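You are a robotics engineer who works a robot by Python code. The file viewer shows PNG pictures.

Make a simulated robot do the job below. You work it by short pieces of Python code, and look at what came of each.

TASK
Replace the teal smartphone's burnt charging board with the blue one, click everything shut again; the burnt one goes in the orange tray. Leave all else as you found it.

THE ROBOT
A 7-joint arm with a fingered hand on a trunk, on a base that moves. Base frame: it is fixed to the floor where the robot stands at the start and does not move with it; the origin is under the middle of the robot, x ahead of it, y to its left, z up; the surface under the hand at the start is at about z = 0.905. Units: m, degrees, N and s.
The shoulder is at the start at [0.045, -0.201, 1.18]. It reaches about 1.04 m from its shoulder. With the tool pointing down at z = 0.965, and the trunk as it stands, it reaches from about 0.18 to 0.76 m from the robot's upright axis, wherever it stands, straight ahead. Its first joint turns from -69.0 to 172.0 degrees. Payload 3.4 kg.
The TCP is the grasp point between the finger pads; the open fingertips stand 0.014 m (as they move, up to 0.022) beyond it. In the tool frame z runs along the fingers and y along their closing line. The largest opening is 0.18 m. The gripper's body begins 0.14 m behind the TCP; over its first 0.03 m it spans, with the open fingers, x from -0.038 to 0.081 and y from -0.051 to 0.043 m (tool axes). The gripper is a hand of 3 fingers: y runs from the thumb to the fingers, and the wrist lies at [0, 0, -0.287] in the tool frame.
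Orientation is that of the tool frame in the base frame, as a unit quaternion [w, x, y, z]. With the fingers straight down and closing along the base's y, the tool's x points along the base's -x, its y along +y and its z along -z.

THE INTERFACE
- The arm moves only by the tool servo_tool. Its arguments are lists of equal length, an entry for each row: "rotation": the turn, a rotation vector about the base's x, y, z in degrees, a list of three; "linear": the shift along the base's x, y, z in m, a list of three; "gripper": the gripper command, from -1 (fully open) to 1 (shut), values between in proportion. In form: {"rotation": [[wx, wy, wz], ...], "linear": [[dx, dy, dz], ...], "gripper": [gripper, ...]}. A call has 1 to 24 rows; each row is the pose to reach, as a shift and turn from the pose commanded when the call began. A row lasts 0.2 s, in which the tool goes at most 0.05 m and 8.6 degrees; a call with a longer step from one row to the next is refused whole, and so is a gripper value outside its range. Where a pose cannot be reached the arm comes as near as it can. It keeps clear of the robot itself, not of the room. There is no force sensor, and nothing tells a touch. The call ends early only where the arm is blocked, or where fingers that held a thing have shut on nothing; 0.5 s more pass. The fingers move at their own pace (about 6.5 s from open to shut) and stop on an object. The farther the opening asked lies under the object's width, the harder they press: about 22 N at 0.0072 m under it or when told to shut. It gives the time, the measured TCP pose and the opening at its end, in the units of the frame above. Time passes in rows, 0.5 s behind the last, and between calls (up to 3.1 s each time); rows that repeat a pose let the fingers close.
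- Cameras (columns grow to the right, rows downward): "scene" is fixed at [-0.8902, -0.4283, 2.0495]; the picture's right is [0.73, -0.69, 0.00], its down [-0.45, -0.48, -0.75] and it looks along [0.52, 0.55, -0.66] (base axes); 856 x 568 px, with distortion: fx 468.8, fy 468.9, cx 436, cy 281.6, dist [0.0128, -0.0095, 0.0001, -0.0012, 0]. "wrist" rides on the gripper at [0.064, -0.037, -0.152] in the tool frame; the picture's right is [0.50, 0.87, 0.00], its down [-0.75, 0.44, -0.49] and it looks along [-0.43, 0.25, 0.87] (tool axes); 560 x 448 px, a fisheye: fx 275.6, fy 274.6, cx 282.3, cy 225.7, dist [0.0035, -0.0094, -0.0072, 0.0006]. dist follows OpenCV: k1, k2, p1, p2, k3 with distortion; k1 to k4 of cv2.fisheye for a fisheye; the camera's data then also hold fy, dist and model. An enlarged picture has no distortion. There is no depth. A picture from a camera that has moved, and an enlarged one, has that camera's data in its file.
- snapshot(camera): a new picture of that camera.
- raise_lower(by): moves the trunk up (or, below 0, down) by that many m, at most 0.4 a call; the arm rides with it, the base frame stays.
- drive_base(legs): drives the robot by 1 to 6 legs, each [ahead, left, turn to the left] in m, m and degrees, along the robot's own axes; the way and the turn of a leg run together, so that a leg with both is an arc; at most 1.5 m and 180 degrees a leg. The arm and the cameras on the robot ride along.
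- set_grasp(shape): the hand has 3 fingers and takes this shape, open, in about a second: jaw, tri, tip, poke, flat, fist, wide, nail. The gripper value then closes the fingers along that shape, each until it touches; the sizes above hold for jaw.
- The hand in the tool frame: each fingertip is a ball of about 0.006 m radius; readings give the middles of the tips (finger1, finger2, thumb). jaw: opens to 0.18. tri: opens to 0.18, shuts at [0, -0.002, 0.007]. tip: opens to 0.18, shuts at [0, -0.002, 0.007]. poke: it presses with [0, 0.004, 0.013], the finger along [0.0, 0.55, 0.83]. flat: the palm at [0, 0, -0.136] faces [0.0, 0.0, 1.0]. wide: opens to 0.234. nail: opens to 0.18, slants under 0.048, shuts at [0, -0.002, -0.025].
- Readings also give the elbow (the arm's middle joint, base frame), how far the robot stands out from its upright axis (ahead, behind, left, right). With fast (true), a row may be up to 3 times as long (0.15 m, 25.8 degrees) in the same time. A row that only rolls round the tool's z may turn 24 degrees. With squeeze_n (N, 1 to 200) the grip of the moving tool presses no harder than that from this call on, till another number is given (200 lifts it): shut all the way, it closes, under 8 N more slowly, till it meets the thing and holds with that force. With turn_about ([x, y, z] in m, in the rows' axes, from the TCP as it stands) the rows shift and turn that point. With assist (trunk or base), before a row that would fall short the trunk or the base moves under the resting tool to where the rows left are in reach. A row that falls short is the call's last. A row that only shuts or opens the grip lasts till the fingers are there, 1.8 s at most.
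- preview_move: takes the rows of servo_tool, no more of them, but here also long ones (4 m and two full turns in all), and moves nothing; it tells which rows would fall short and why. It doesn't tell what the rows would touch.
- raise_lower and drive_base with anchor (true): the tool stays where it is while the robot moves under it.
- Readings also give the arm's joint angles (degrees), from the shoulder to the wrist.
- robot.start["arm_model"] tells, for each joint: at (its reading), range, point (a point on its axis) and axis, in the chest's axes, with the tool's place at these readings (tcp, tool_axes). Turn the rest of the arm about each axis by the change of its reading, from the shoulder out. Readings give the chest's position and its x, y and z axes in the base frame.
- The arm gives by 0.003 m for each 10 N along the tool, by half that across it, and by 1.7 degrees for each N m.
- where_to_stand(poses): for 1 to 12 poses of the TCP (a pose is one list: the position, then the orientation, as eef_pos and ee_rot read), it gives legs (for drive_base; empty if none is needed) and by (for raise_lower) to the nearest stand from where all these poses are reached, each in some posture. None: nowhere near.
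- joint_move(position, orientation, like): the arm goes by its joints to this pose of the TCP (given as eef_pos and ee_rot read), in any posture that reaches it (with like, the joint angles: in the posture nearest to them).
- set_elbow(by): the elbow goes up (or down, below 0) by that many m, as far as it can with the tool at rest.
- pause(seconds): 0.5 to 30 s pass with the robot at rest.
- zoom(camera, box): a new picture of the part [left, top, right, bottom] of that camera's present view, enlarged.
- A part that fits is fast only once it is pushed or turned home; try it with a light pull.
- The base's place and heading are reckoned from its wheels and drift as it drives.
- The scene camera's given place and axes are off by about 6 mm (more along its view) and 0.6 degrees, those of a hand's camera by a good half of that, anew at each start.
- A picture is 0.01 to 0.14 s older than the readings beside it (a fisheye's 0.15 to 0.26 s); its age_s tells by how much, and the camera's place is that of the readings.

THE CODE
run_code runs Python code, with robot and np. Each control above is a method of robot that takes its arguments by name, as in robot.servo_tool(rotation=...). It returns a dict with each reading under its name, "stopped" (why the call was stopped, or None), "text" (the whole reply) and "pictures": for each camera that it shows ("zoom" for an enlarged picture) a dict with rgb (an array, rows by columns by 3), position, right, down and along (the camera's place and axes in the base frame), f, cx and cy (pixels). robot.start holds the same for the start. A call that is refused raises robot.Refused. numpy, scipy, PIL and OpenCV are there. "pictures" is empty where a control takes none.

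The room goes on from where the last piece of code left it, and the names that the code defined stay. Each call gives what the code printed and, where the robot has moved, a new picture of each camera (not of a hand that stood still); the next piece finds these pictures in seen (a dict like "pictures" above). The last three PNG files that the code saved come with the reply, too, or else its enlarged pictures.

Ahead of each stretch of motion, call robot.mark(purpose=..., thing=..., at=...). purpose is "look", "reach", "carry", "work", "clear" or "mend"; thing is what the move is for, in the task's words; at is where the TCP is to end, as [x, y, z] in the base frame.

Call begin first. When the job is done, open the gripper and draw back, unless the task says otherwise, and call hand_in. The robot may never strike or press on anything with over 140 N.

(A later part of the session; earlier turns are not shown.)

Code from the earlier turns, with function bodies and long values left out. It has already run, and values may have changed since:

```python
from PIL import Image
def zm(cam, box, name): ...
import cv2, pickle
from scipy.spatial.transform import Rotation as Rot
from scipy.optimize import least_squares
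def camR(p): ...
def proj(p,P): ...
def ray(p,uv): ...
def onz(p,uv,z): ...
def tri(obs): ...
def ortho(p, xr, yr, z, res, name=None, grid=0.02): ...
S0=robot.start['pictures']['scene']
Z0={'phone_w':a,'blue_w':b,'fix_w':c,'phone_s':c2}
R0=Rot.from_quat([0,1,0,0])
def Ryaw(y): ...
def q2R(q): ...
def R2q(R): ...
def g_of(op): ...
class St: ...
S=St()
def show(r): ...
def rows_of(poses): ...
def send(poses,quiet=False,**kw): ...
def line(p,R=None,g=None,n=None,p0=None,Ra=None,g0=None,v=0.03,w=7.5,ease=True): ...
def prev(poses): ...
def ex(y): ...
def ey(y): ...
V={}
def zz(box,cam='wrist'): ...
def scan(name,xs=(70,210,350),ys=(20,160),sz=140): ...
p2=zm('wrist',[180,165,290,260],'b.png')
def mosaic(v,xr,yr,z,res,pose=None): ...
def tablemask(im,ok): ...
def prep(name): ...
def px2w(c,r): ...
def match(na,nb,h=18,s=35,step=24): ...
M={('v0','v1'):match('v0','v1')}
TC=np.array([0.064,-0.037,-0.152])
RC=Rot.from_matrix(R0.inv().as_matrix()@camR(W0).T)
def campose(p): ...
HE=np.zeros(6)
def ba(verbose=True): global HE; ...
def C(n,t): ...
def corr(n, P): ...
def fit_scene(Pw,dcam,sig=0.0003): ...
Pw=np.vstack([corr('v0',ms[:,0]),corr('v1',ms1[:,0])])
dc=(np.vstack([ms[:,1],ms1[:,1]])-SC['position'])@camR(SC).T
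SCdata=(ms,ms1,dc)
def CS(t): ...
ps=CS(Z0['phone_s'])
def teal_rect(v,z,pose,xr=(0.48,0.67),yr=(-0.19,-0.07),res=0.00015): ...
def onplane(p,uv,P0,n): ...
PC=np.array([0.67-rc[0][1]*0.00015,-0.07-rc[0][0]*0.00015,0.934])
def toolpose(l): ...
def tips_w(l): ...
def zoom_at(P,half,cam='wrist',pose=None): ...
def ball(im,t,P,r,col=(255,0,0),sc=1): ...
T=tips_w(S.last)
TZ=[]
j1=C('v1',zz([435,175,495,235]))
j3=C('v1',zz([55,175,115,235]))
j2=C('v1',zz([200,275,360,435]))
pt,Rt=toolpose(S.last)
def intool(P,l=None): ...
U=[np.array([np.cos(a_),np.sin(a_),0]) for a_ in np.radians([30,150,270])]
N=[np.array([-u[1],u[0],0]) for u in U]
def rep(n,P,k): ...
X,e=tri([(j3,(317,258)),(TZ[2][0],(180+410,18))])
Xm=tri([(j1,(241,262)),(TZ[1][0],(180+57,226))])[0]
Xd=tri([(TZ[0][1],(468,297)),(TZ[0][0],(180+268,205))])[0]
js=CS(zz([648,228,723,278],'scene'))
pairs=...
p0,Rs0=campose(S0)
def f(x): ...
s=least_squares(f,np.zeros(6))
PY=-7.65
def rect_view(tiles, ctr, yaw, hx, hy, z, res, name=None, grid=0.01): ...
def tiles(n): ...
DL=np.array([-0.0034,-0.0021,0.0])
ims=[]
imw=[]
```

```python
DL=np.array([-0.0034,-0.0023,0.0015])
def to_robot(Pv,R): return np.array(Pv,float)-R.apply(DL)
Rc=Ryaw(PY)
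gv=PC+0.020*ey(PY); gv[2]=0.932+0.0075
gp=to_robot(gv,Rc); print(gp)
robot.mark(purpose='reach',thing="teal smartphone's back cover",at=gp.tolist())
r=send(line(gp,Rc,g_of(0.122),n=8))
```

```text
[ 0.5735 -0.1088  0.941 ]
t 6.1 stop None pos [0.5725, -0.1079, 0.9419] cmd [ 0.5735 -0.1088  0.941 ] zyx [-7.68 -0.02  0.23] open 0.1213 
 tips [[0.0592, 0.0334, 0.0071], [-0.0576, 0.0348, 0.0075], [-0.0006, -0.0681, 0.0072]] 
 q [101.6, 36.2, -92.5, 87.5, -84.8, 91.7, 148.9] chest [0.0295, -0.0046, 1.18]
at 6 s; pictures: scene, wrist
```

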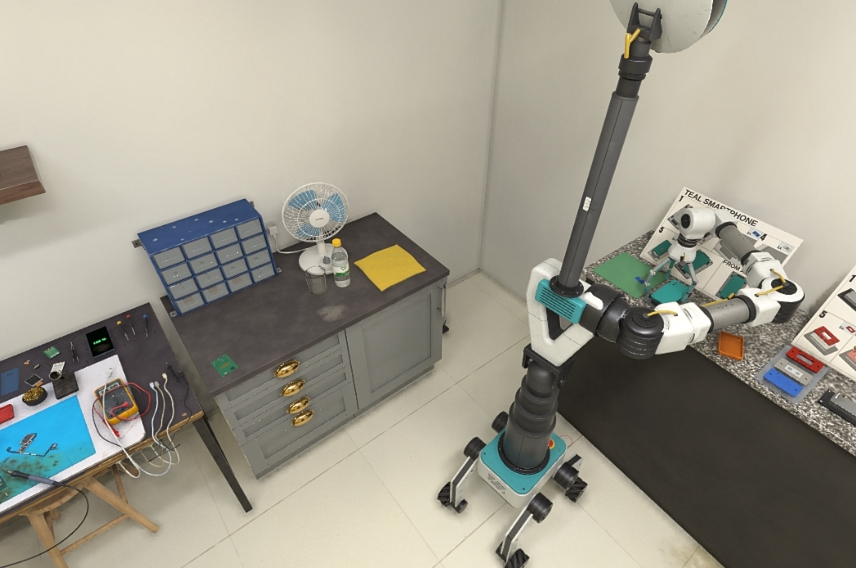

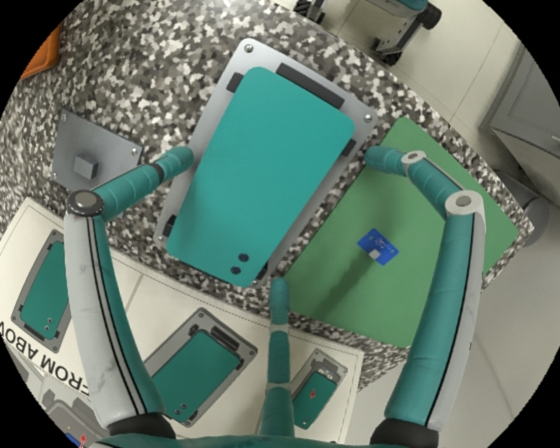

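```python
def newview(n,refs,xs=(70,210,350),ys=(20,160),extra=(),sz=140,verbose=True):
    v=scan(n,xs,ys,sz); v['tiles']+=[zz(b) for b in extra]; prep(n)
    for a_ in refs:
        M[(a_,n)]=match(a_,n); print(a_,len(M[(a_,n)]),end='; ')
    ba(verbose); return v
v=newview('v2',['v0','v1'],extra=[[280,250,420,390],[345,210,415,280]])
T=tips_w(S.last); pt,Rt=toolpose(S.last); ims=[];imw=[]; TZ2=[]
for k in range(3):
    P=T[k]+Rt.apply(DL); print(P,(P-PC)@ex(PY),(P-PC)@ey(PY))
    t=zoom_at(P,8,'scene'); o=cv2.resize(t['rgb'],None,fx=2,fy=2,interpolation=cv2.INTER_CUBIC); ball(o,t,P,0.006,sc=2); ims.append(o[290:850,576:1136])
    tw=zoom_at(P,35,'wrist',v['pose']); o=tw['rgb'].copy(); ball(o,tw,P,0.006); imw.append(o); TZ2.append((t,tw))
Image.fromarray(np.hstack(ims)).save('a.png'); Image.fromarray(np.hstack(imw)).save('b.png')
_=zm('scene',[715,215,810,285],'c.png')
```

```text
v0 182; v1 211; v1 vs pic [-0.358  -0.8189 -2.8491 -0.1118 -0.0447 -0.1672] vs read [ 0.154  -1.2993 -2.2174]
v0 vs pic [-0.067   0.2133 -0.4546 -0.1034  0.0213 -0.1412] vs read [-0.167  -1.2867 -2.0546]
v2 vs pic [-0.2075  1.2394 -0.5897  0.0416 -0.0447 -0.3129] vs read [-1.1955 -0.341  -0.658 ]
HE [ 0.2719 -0.4127  1.4429  0.198  -0.0286  0.1846] rms mm 0.04021780911205731
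[ 0.5214 -0.0696  0.9334] -0.06032416756300708 0.054250987022418644
[ 0.6373 -0.0838  0.933 ] 0.056476474655333155 0.05558843194185818
[ 0.5671 -0.1782  0.9329] -0.0005800512498775091 -0.04728062933632564
at 6 s; pictures: a.png, b.png, c.png
```

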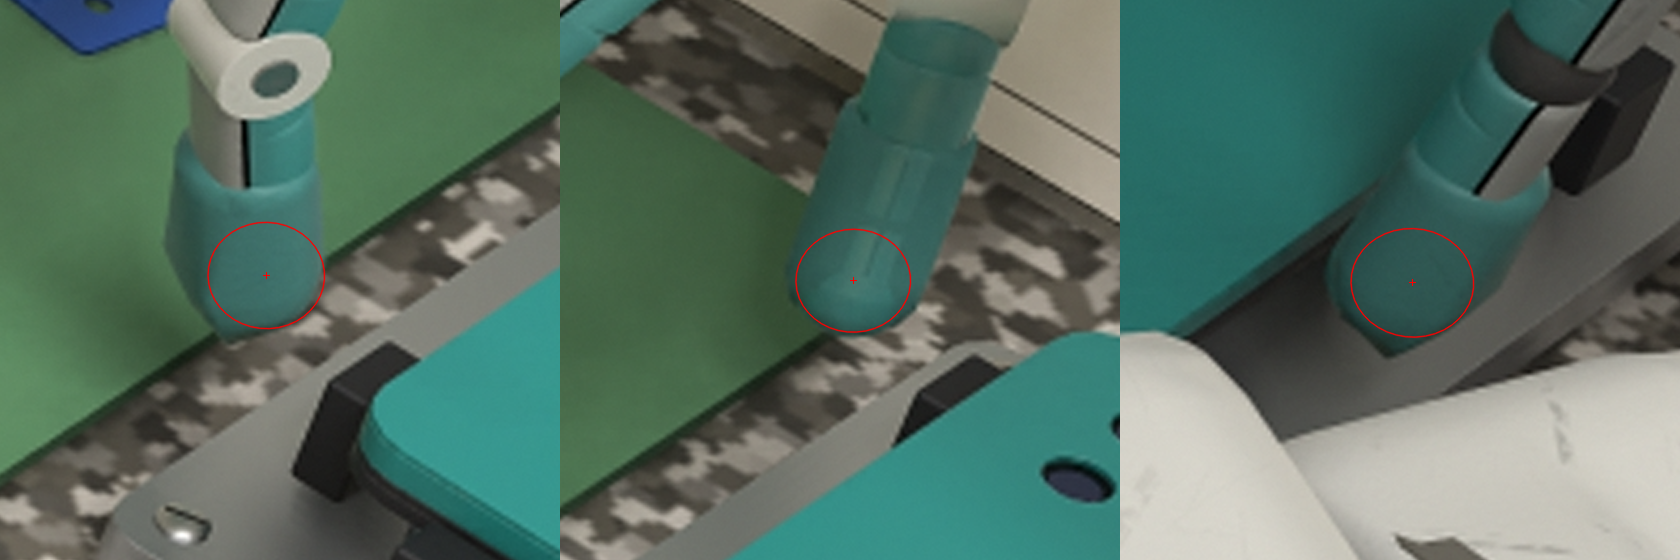

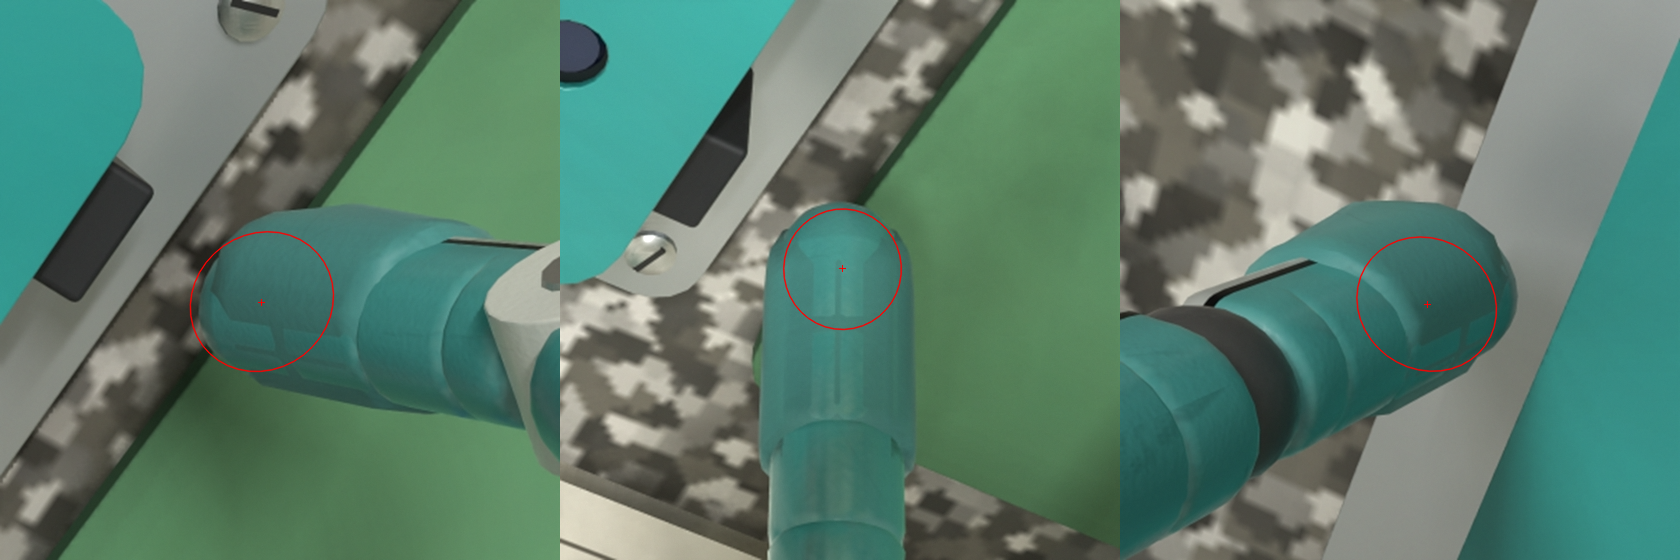

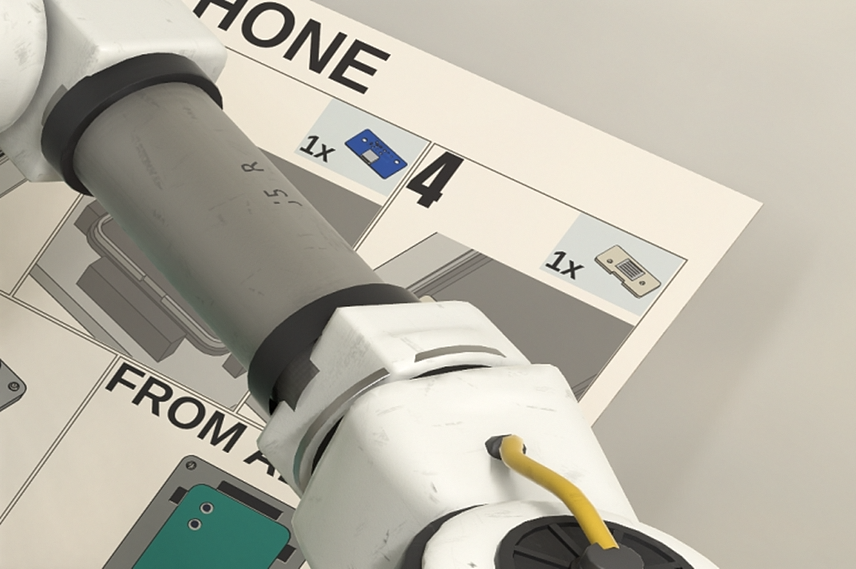

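```python
ms,ms1,dc=SCdata
Pw=np.vstack([corr('v0',ms[:,0]),corr('v1',ms1[:,0])]); SC=fit_scene(Pw,dc)
k1=C('v2',zz([435,175,495,235])); k3=C('v2',zz([55,175,115,235])); k1d=C('v2',zz([385,128,445,188])); k2=C('v2',zz([200,275,360,435]))
ks=CS(zz([640,252,706,296],'scene'))
Image.fromarray(np.hstack([k3['rgb'],k1d['rgb'],k1['rgb']])).save('a.png'); Image.fromarray(ks['rgb']).resize((ks['rgb'].shape[1]*2,ks['rgb'].shape[0]*2),Image.BICUBIC).save('b.png'); Image.fromarray(k2['rgb']).save('c.png')
```

```text
[10.7671  9.6166 -3.367  -0.3065 -0.723  -1.6628] 5.5471331747521406e-05
at 6 s; pictures: a.png, b.png, c.png
```

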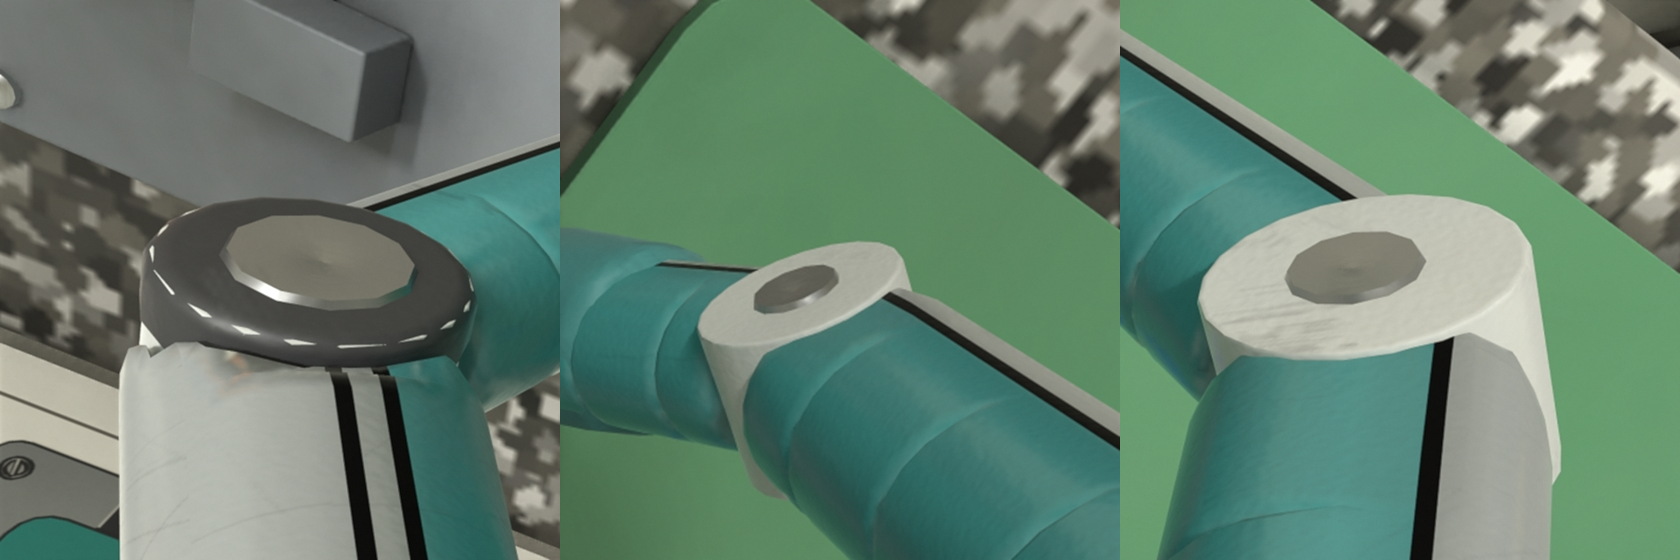

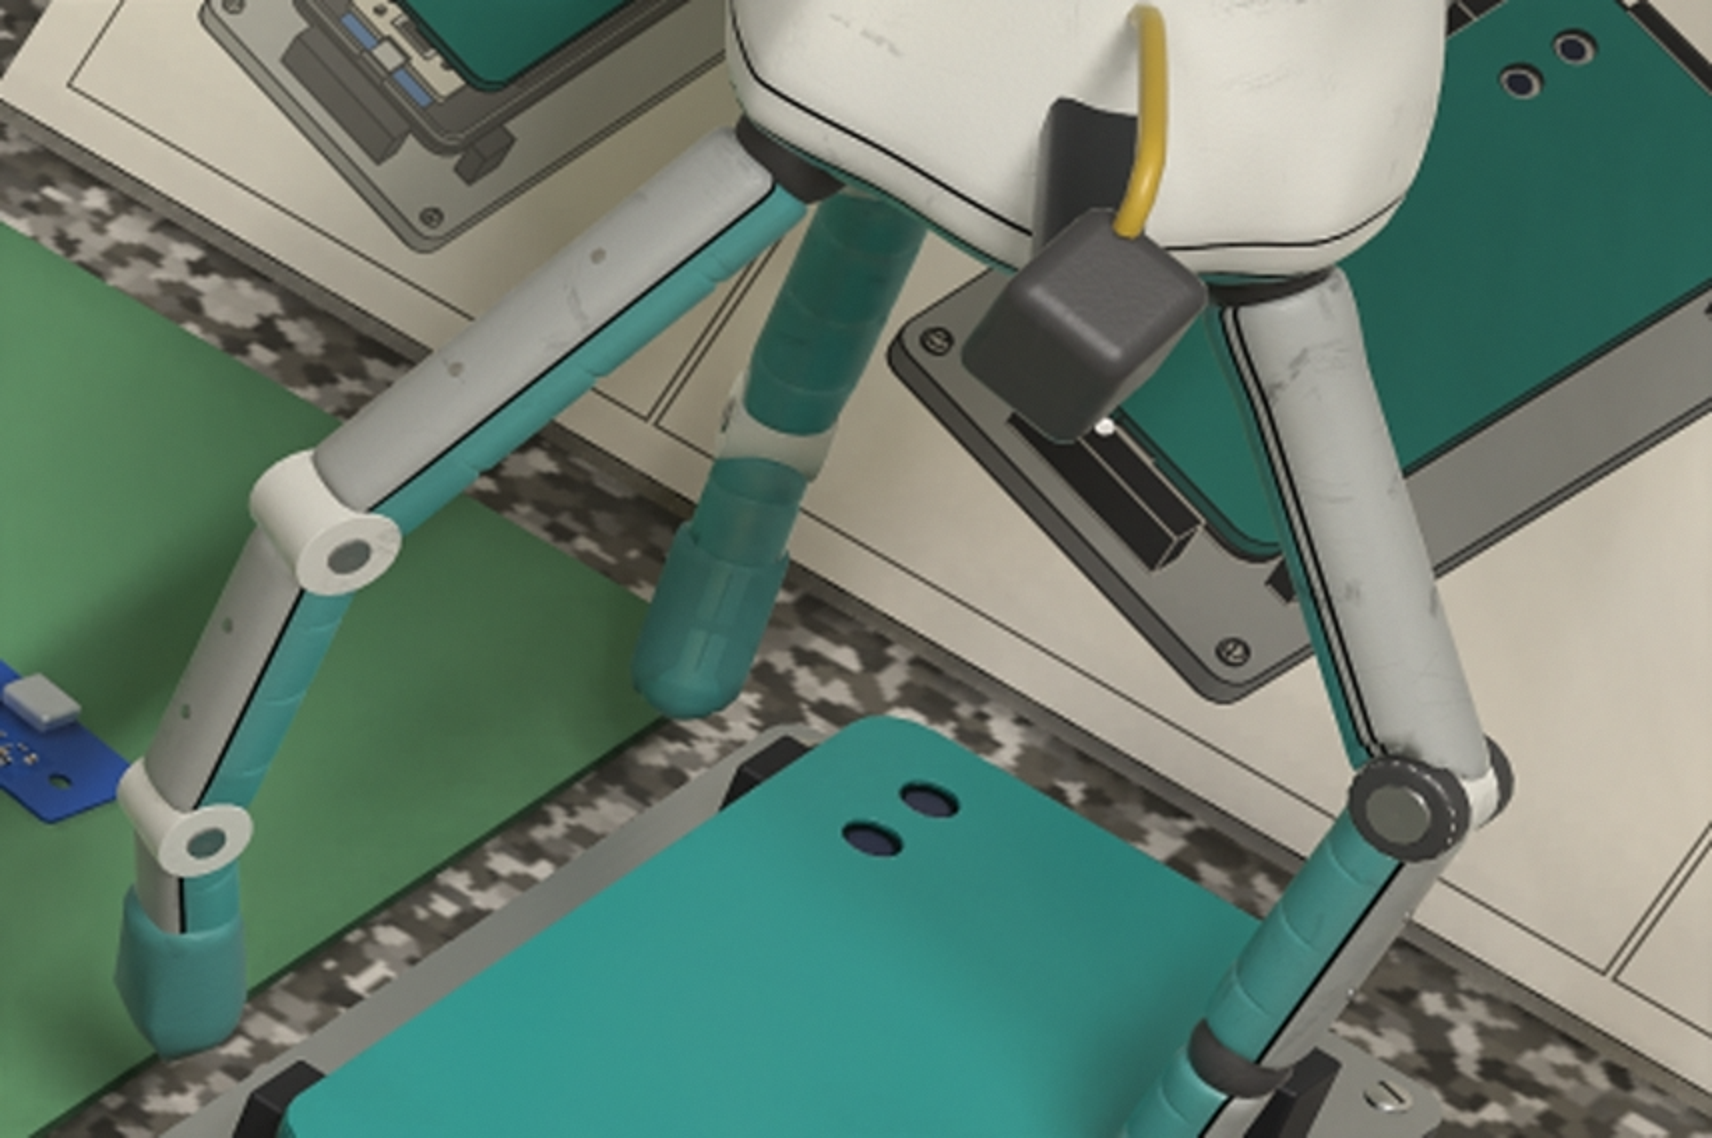

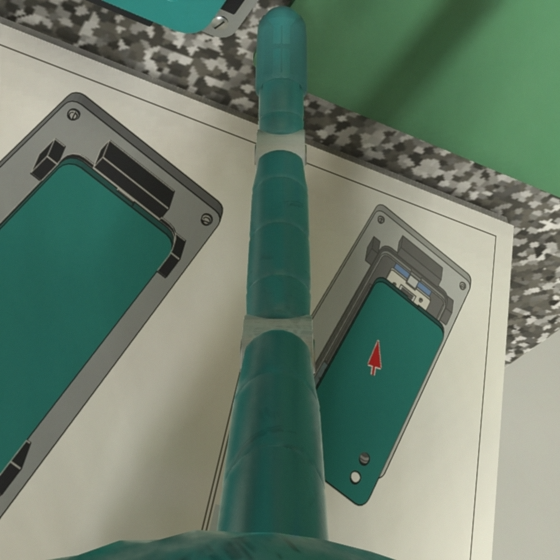

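```python
RCv=Rot.from_rotvec(HE[3:]*1e-2)*RC; TCv=TC.copy()
def vtool(n):
    p,R=campose(V[n]['pose']); Rt=R*RCv.inv(); return p-Rt.apply(TCv),Rt
def rep(n,P,k,vn):
    p,R=vtool(vn); q=R.inv().apply(P-p); print(n,'tool',(q*1000).round(1),'radial %.1f side %.1f'%(q@U[k]*1000,q@N[k]*1000),'world',P)
h=lambda u:(np.array(u)-0.5)/2
for vn,items in (('v1',[('f1 mid',j1,(241,262),js,h((311,760)),0),('f1 dist',TZ[0][1],(468,297),js,h((168,1025)),0),('th mid',j3,(317,258),js,h((1262,984)),2)]),
                 ('v2',[('f1 mid',k1,(236,264),ks,h((349,556)),0),('f1 dist',k1d,(235,287),ks,h((205,843)),0),('th mid',k3,(319,258),ks,h((1398,812)),2)])):
    for n,w,uw,s_,us,k in items:
        X,e=tri([(C(vn,w),uw),(CS(s_),us)]); rep(n+str(e[0]),X,k,vn)
for z in (0.933,0.934):
  for n in ('v1','v2'): im,rc=teal_rect(V[n],z,V[n]['pose'],yr=(-0.178,-0.075))
print(tri([(C('v0',Z0['phone_w']),(228.3,450)),(C('v1',p2),(427,322.5)),(CS(ps),(446,145))]))
print(tri([(C('v1',p2),(80,232)),(CS(ps),(723,275))]))
```

```text
f1 mid0.00061 tool [ 67.3  32.  -79.9] radial 74.3 side -6.0 world [ 0.5148 -0.0769  1.074 ]
f1 dist0.00052 tool [ 71.3  34.8 -29.4] radial 79.2 side -5.5 world [ 0.5112 -0.0735  1.0235]
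th mid0.00013 tool [  6.1 -79.2 -82.9] radial 79.2 side 6.1 world [ 0.5605 -0.1953  1.0768]
f1 mid2e-05 tool [ 67.3  31.2 -79.6] radial 73.9 side -6.6 world [ 0.5088 -0.0688  1.0208]
f1 dist1e-05 tool [ 69.7  33.5 -28.8] radial 77.1 side -5.8 world [ 0.5067 -0.0662  0.97  ]
th mid1e-05 tool [  5.2 -79.9 -81.4] radial 79.9 side 5.2 world [ 0.5555 -0.1872  1.0225]
0.933 0.5741 -0.1319 [0.0718 0.1472] 7.804099082946777
0.933 0.5742 -0.1319 [0.0718 0.1474] 7.768552303314209
0.934 0.5738 -0.132 [0.0715 0.1465] 7.800187587738037
0.934 0.5738 -0.1319 [0.0713 0.1465] 7.785139560699463
(array([ 0.6217, -0.1185,  0.9335]), [0.0001, 6e-05, 6e-05])
(array([ 0.6305, -0.1821,  0.9286]), [8e-05, 8e-05])
at 6 s; pictures: none, as the robot has not moved
```

```python
PC=np.array([0.5738,-0.1319,0.934]); PY=-7.79
for uv in [(243,330),(312,330)]: rep('f2 mid edge',onz(k2,uv,1.0208),1,'v2')
for uv in [(256,146),(305,146)]: rep('f2 dist edge',onz(k2,uv,0.970),1,'v2')
for uv in [(765-560,320),(914-560,320)]: rep('f2 tip edge',onz(C('v2',TZ2[1][1]),uv,0.94),1,'v2')
pv,Rv=vtool('v2'); print(pv,(Rv*R0.inv()).as_euler('zyx',degrees=True))
DV=np.array([-0.0035,-0.0013,0.0005])
ims=[];imw=[]
for k in range(3):
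    P=pv+Rv.apply(DV+U[k]*0.0675+[0,0,0.0075]); print(P,(P-PC)@ex(PY),(P-PC)@ey(PY))
    t=CS(TZ2[k][0]); o=cv2.resize(t['rgb'],None,fx=2,fy=2,interpolation=cv2.INTER_CUBIC); ball(o,t,P,0.007,sc=2); ims.append(o[290:850,576:1136])
    tw=C('v2',TZ2[k][1]); o=tw['rgb'].copy(); ball(o,tw,P,0.007); imw.append(o)
Image.fromarray(np.vstack([np.hstack(ims)[130:430],np.hstack(imw)[130:430]])).save('a.png')
for uv in [(600,487),(595,498),(585,523),(580,535)]:
    print(uv,onplane(CS(ps),(70+uv[0]/3,270+uv[1]/3),PC-ex(PY)*0.1465/2,ex(PY)))
# far edge of the top, seen from the scene camera
print(onplane(CS(ps),(450+650/3,170+53/3),PC+ex(PY)*0.1465/2,ex(PY)))
```

```text
f2 mid edge tool [-64.2  26.5 -79.6] radial 68.9 side 9.2 world [ 0.6385 -0.0911  1.0208]
f2 mid edge tool [-57.5  38.2 -79.6] radial 68.9 side -4.3 world [ 0.6334 -0.0786  1.0208]
f2 dist edge tool [-72.6  31.5 -28.8] radial 78.6 side 9.0 world [ 0.6474 -0.0872  0.97  ]
f2 dist edge tool [-66.   42.9 -28.8] radial 78.6 side -4.1 world [ 0.6425 -0.0751  0.97  ]
f2 tip edge tool [-66.2  27.1   1.2] radial 70.9 side 9.6 world [ 0.6406 -0.0907  0.94  ]
f2 tip edge tool [-58.9  39.9   1.2] radial 71.0 side -5.1 world [ 0.635 -0.077  0.94 ]
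[ 0.5713 -0.1087  0.9412] [-7.6696 -0.0162  0.0457]
[ 0.5212 -0.0692  0.9332] -0.06064231100167346 0.054976506455269095
[ 0.637  -0.0848  0.9332] 0.05627085884682638 0.05522207193830764
[ 0.5656 -0.1774  0.9331] -0.0019730456165334533 -0.0461504527157544
(600, 487) [ 0.4995 -0.1345  0.9327]
(595, 498) [ 0.4995 -0.1345  0.9315]
(585, 523) [ 0.4995 -0.1346  0.929 ]
(580, 535) [ 0.4995 -0.1346  0.9278]
[ 0.6437 -0.1612  0.9339]
at 6 s; pictures: a.png
```

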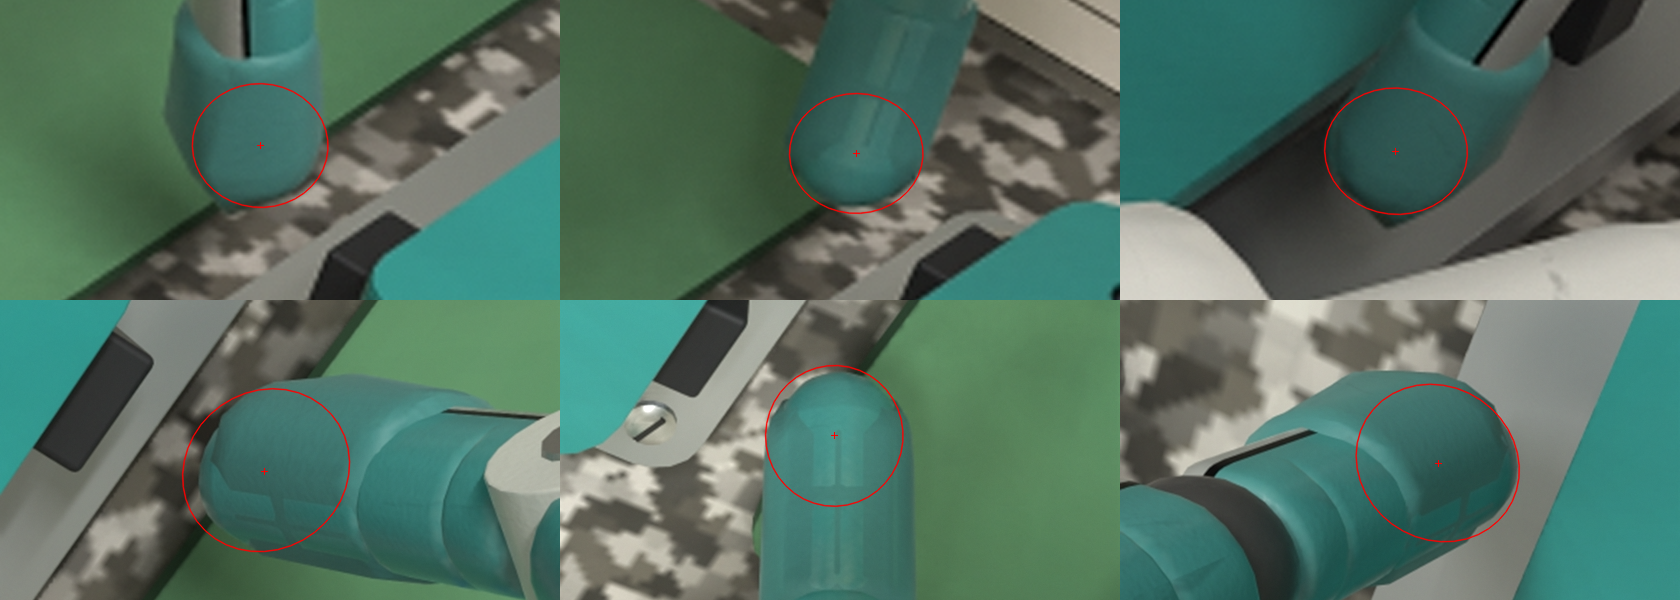

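```python
DV=np.array([-0.0033,-0.0009,0.0]); TCv=TC-DV
def localize(n,refs):
    v=V[n]; p0,R0_=campose(v['full']); PW=[];D=[]
    for a_ in refs:
        m=match(a_,n,step=28)
        if len(m): PW.append(corr(a_,m[:,0])); D.append(R0_.inv().apply(m[:,1]-p0))
    PW=np.vstack(PW); D=np.vstack(D)
    def f(x):
        p=p0+x[:3]*1e-3; d=(Rot.from_rotvec(x[3:]*1e-2)*R0_).apply(D); q=p+d*((0.905-p[2])/d[:,2])[:,None]
        return (q-PW)[:,:2].ravel()/0.0001
    s=least_squares(f,np.zeros(6),loss='soft_l1'); Rm=(Rot.from_rotvec(s.x[3:]*1e-2)*R0_).as_matrix()
    v['x']=s.x; v['pose']=dict(position=p0+s.x[:3]*1e-3,right=Rm[:,0],down=Rm[:,1],along=Rm[:,2])
    pv,Rv=vtool(n)
    print(n,'n',len(PW),'med mm %.3f'%(np.median(np.abs(s.fun))*0.1),'tool',pv,'zyx',(Rv*R0.inv()).as_euler('zyx',degrees=True).round(2),'vis-cmd',((pv-v['cmd'][0])*1000).round(2),(Rv*v['cmd'][1].inv()).as_rotvec(degrees=True).round(2),'vis-read',((pv-v['last']['eef_pos'])*1000).round(2))
def view(n,refs=('v0','v2'),extra=(),**kw):
    v=scan(n,**kw); v['tiles']+=[zz(b) for b in extra]; prep(n); localize(n,refs); return v
def inph(P): P=np.asarray(P); return np.stack([(P-PC)@ex(PY),(P-PC)@ey(PY),P[...,2]],-1)
def ph(a_,b_,z): P=PC+a_*ex(PY)+b_*ey(PY); P[2]=z; return P
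pv,Rv=vtool('v2'); print(inph(pv))
tgt=S.p+ph(0,0.020,0.9315+0.0075)-pv; print(tgt-S.p)
robot.mark(purpose='reach',thing="teal smartphone's back cover",at=tgt.tolist())
Rc=Ryaw(-7.77)
r=send(line(tgt,Rc,n=2)+[(tgt,Rc,1.0)]*2,squeeze_n=14)
v=view('v3')
def tipzooms(n,name,half=35):
    pv,Rv=vtool(n); ims=[];imw=[]; out=[]
    for k in range(3):
        P=pv+Rv.apply(S.last['fingertips'][k]); print('tip',k,inph(P),P)
        t=zoom_at(P,8,'scene'); o=cv2.resize(t['rgb'],None,fx=2,fy=2,interpolation=cv2.INTER_CUBIC); ball(o,t,P,0.007,sc=2); ims.append(o[370:770,576:1136])
        tw=zoom_at(P,half,'wrist',V[n]['pose']); o=tw['rgb'].copy(); ball(o,tw,P,0.007); imw.append(o[80:480]); out.append((t,tw))
    Image.fromarray(np.vstack([np.hstack(ims),np.hstack(imw)])).save(name); return out
TZ3=tipzooms('v3','a.png')
```

```text
[-0.0023  0.0217  0.9412]
[ 0.0021 -0.002  -0.0022]
t 11.5 stop None pos [0.5744, -0.1114, 0.9382] cmd [ 0.5756 -0.1109  0.9388] zyx [-8.02  0.   -0.  ] open 0.0621 
 tips [[0.0207, 0.021, -0.0042], [0.008, -0.005, -0.0322], [-0.0001, -0.0564, 0.0068]] 
 q [101.4, 36.2, -92.6, 86.9, -85.0, 91.8, 148.7] chest [0.0301, -0.0055, 1.1818]
v3 n 299 med mm 0.014 tool [ 0.5764 -0.1141  0.9383] zyx [-7.91  0.12 -0.04] vis-cmd [ 0.82 -3.26 -0.52] [-0.04  0.12 -0.14] vis-read [ 2.01 -2.73  0.13]
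tip 0 [-0.0205  0.039   0.9425] [ 0.5588 -0.0905  0.9425]
tip 1 [-0.0078  0.013   0.9705] [ 0.5679 -0.118   0.9705]
tip 2 [ 0.0001 -0.0384  0.9316] [ 0.5687 -0.17    0.9316]
at 12 s; pictures: scene, wrist, a.png
```

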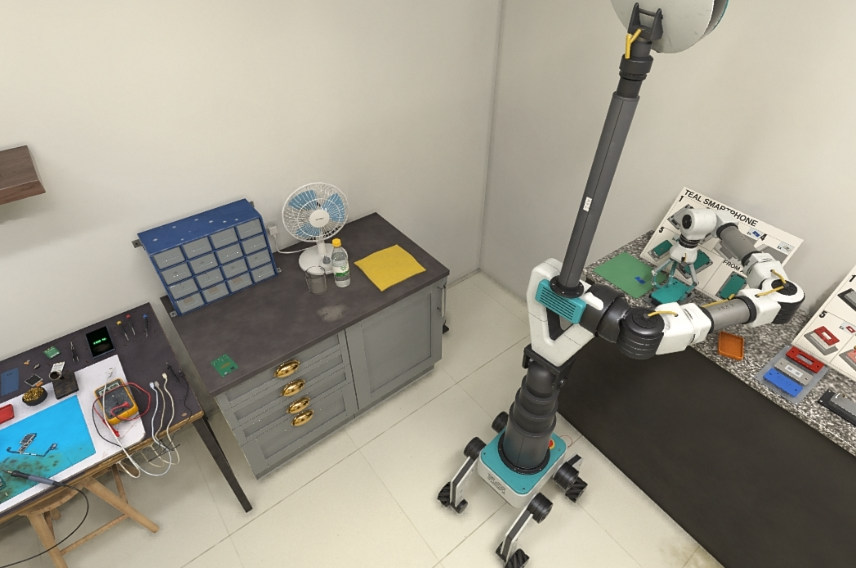

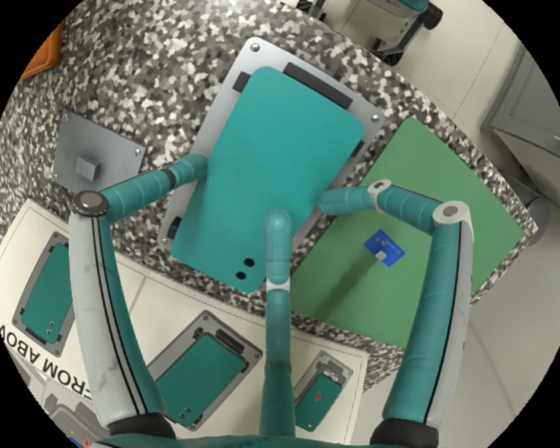

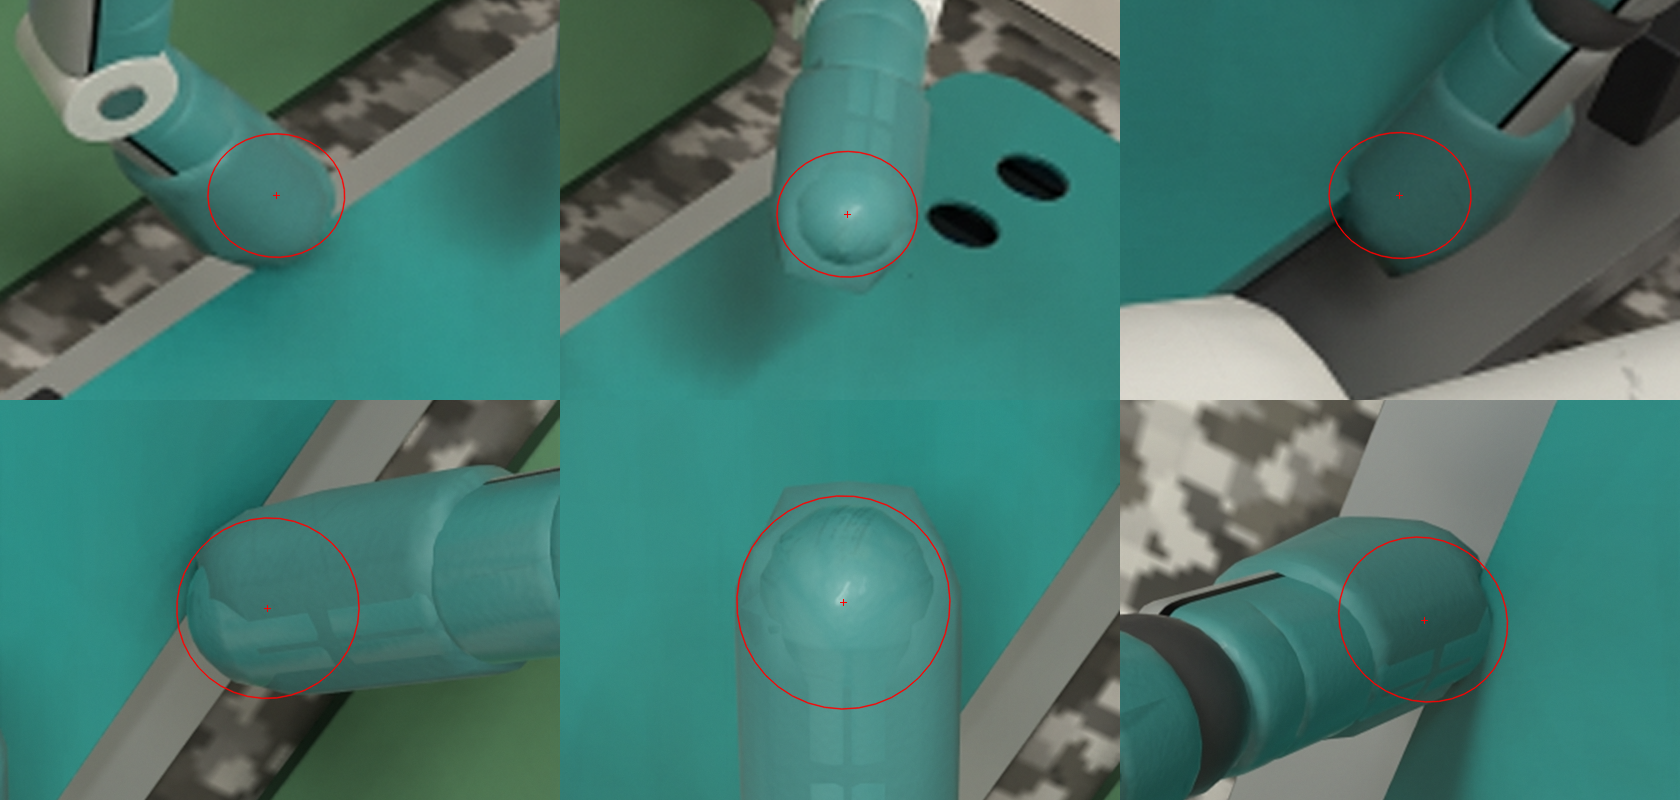

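```python
s3=CS(zz([645,270,705,310],'scene')); Image.fromarray(s3['rgb']).resize((1712,1138),Image.BICUBIC).save('a.png')
_=rect_view(tiles('v3'),PC,PY,0.09,0.06,0.934,0.0002,'b.png')
w3=C('v3',zm('wrist',[205,235,285,305],'c.png'))
print(S.last['text'])
```

```text
t: 11.5
eef_pos: [0.5744, -0.1114, 0.9382]
ee_rot: [0.0, 0.07, 0.998, 0.0]
opening: 0.0621
shape: nail
fingertips: [[0.0207, 0.021, -0.0042], [0.008, -0.005, -0.0322], [-0.0001, -0.0564, 0.0068]]
joint angles: [101.4, 36.2, -92.6, 86.9, -85.0, 91.8, 148.7]
elbow: [0.3719, -0.4043, 1.2158]
joints allow a turn about the tool's z of: [20.0, -320.0]
trunk travel left (down, up): [-0.287, 0.255]
robot x, y, heading: [0.0012, -0.0021, 0.1]
stands out: [0.675, 0.255, 0.235, 0.482]
chest position: [0.0301, -0.0055, 1.1818]
chest axes: [[0.9962, 0.0004, -0.0873], [0.0, 1.0, 0.0048], [0.0873, -0.0048, 0.9962]]
at 12 s; pictures: a.png, b.png, c.png
```

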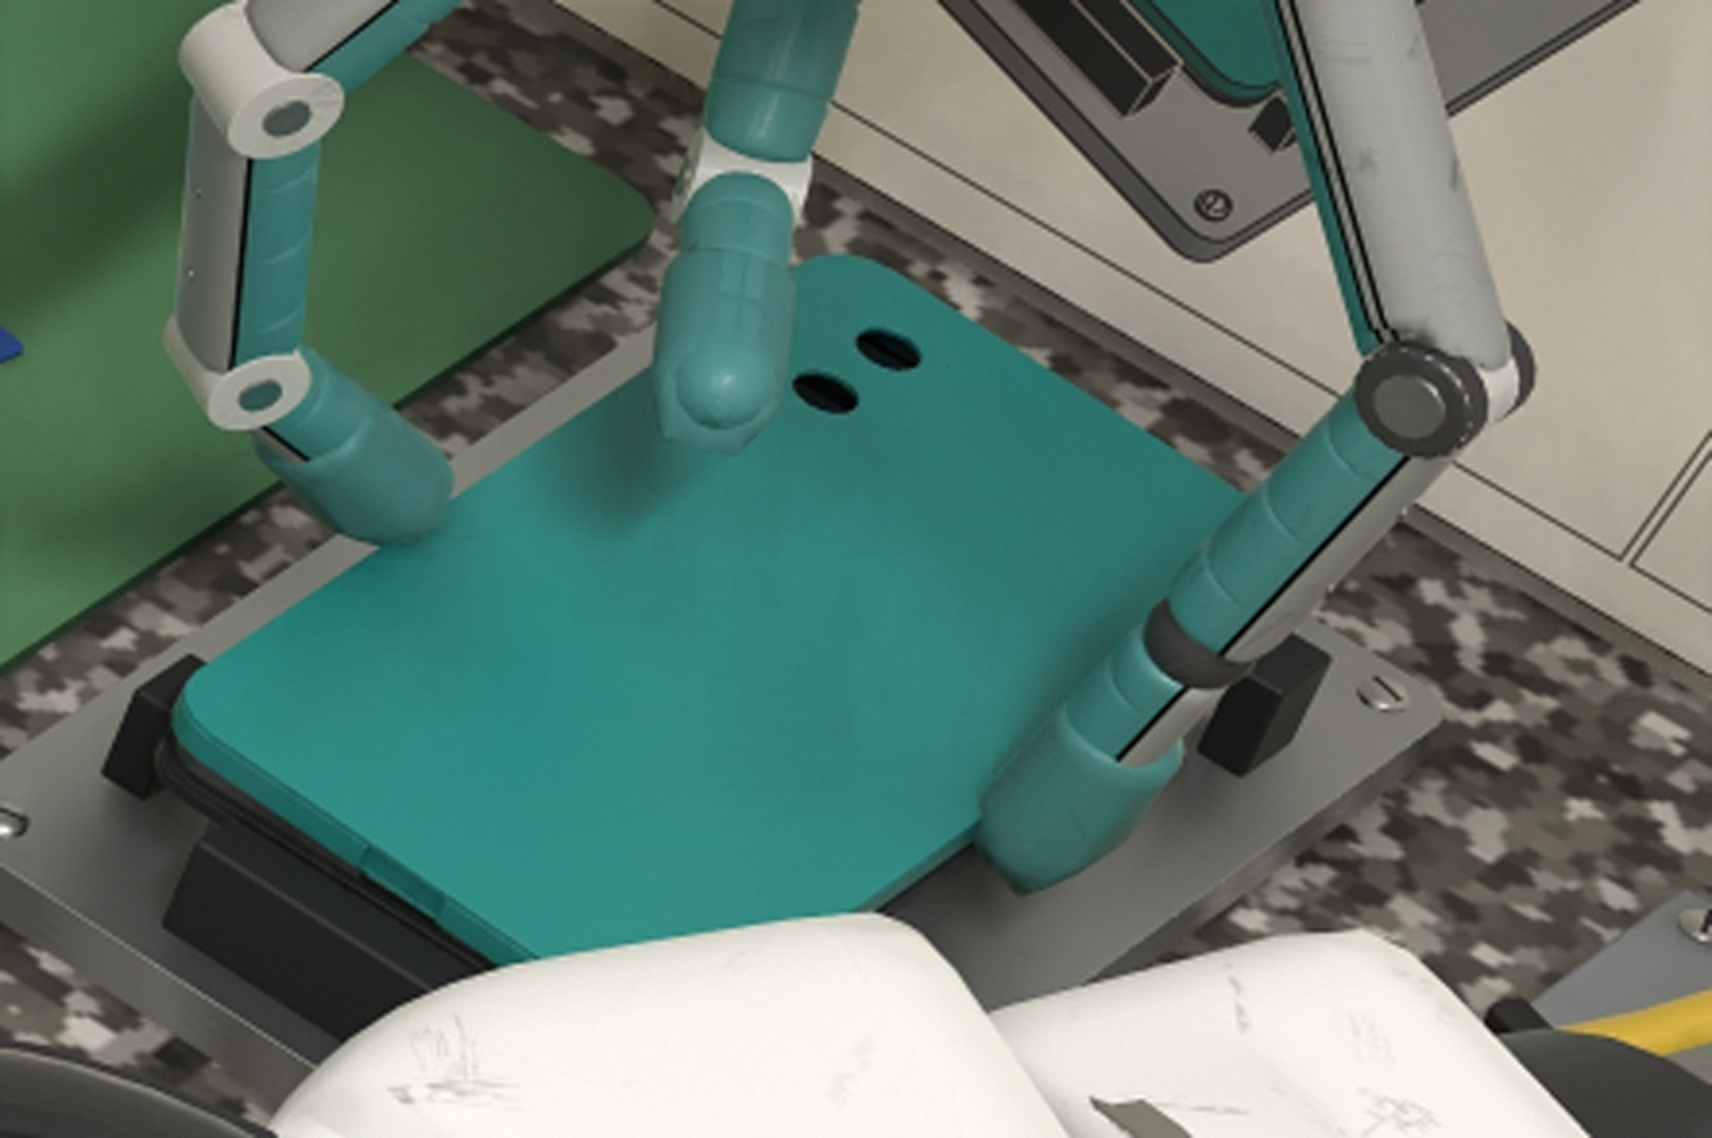

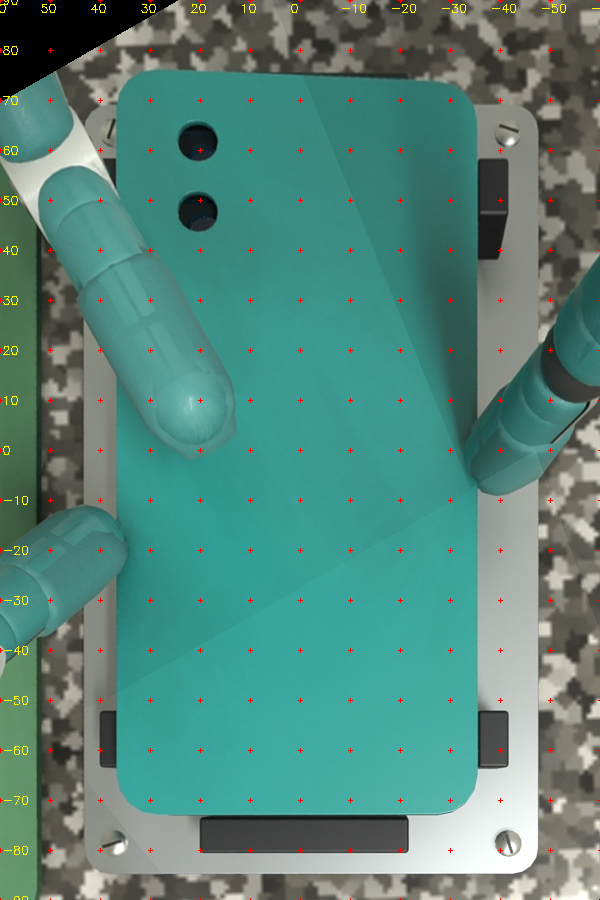

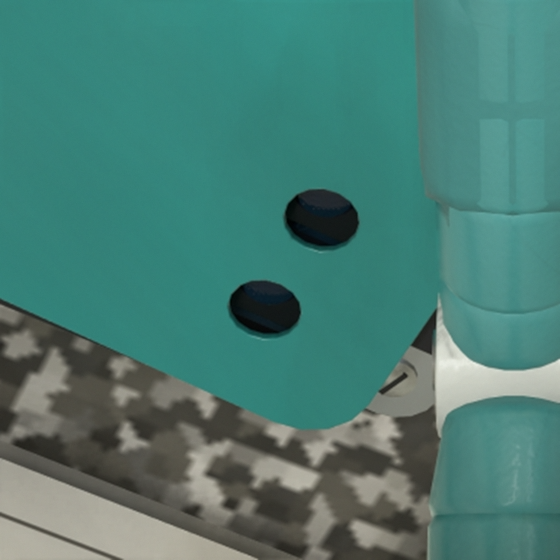

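```python
for n,uw,us in (('hole1',(322,218.5),h((826,393))),('hole2',(265,308.5),h((889,350)))):
    X,e=tri([(w3,uw),(s3,us)]); print(n,inph(X),e)
for n,uw,us in (('hole1',(427.5,323),h((872,838))),('hole2',(392.5,379.5),h((930,800)))):
    X,e=tri([(C('v1',p2),uw),(ks,us)]); print('before',n,inph(X),e)
for uv in [(250,775),(240,798),(236,806),(500,935),(490,957)]:
    print(uv,inph(onplane(s3,h(uv),PC-ex(PY)*0.1465/2,ex(PY))))
```

```text
hole1 [0.0462 0.02   0.9359] [8e-05, 8e-05]
hole2 [0.0602 0.0201 0.9359] [9e-05, 9e-05]
before hole1 [0.0458 0.0199 0.9334] [1e-05, 1e-05]
before hole2 [0.0599 0.0199 0.9332] [4e-05, 4e-05]
(250, 775) [-0.0733  0.0217  0.9343]
(240, 798) [-0.0732  0.0217  0.9305]
(236, 806) [-0.0733  0.0218  0.9291]
(500, 935) [-0.0733 -0.013   0.934 ]
(490, 957) [-0.0732 -0.013   0.9303]
at 12 s; pictures: none, as the robot has not moved
```

```python
robot.mark(purpose='mend',thing="teal smartphone's back cover",at=S.p.tolist())
r=send([(S.p,S.R,g_of(0.045))],squeeze_n=5)
s4=CS(zz([645,270,705,310],'scene')); Image.fromarray(s4['rgb']).save('a.png')
```

```text
t 12.4 stop None pos [0.5751, -0.1119, 0.9378] cmd [ 0.5756 -0.1109  0.9388] zyx [-8.26  0.01 -0.11] open 0.0651 
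 tips [[0.024, 0.0197, -0.0039], [0.002, -0.001, -0.0277], [-0.0007, -0.0592, 0.0071]] 
 q [101.5, 36.1, -92.6, 86.8, -85.0, 91.8, 148.8] chest [0.0305, -0.0054, 1.1818]
at 12 s; pictures: scene, wrist, a.png
```

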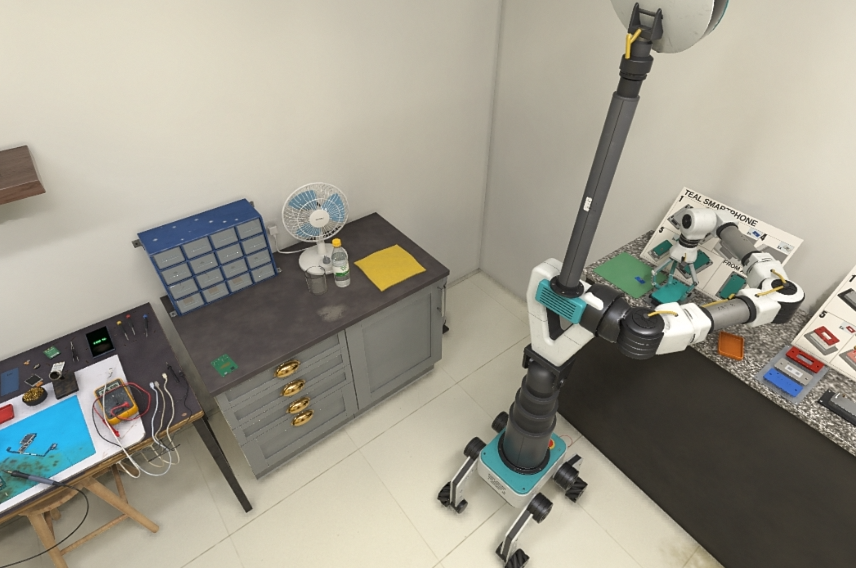

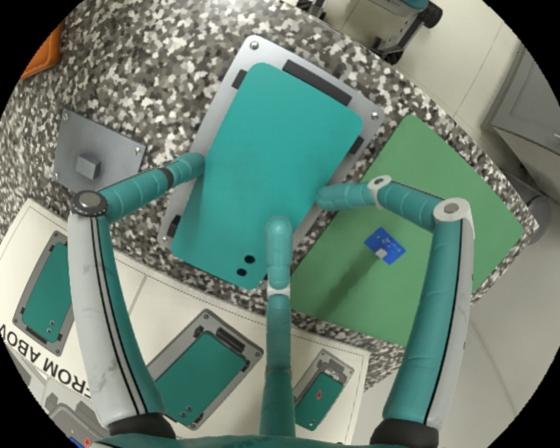

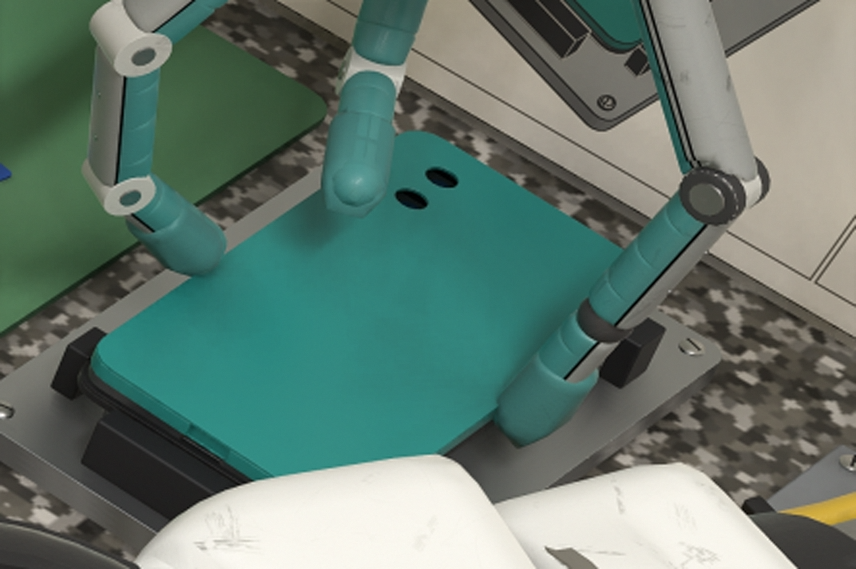

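```python
r=send([(S.p,S.R,g_of(0.125))]*2)
s4=CS(zz([645,270,705,310],'scene')); Image.fromarray(s4['rgb']).save('a.png')
```

```text
t 15.1 stop None pos [0.5746, -0.1095, 0.9392] cmd [ 0.5756 -0.1109  0.9388] zyx [-7.68 -0.01  0.11] open 0.1246 
 tips [[0.0587, 0.0331, 0.0078], [-0.0585, 0.0339, 0.0067], [-0.0004, -0.0695, 0.0069]] 
 q [101.4, 36.2, -92.5, 87.0, -84.9, 91.6, 148.4] chest [0.0295, -0.0042, 1.1804]
at 15 s; pictures: scene, wrist, a.png
```

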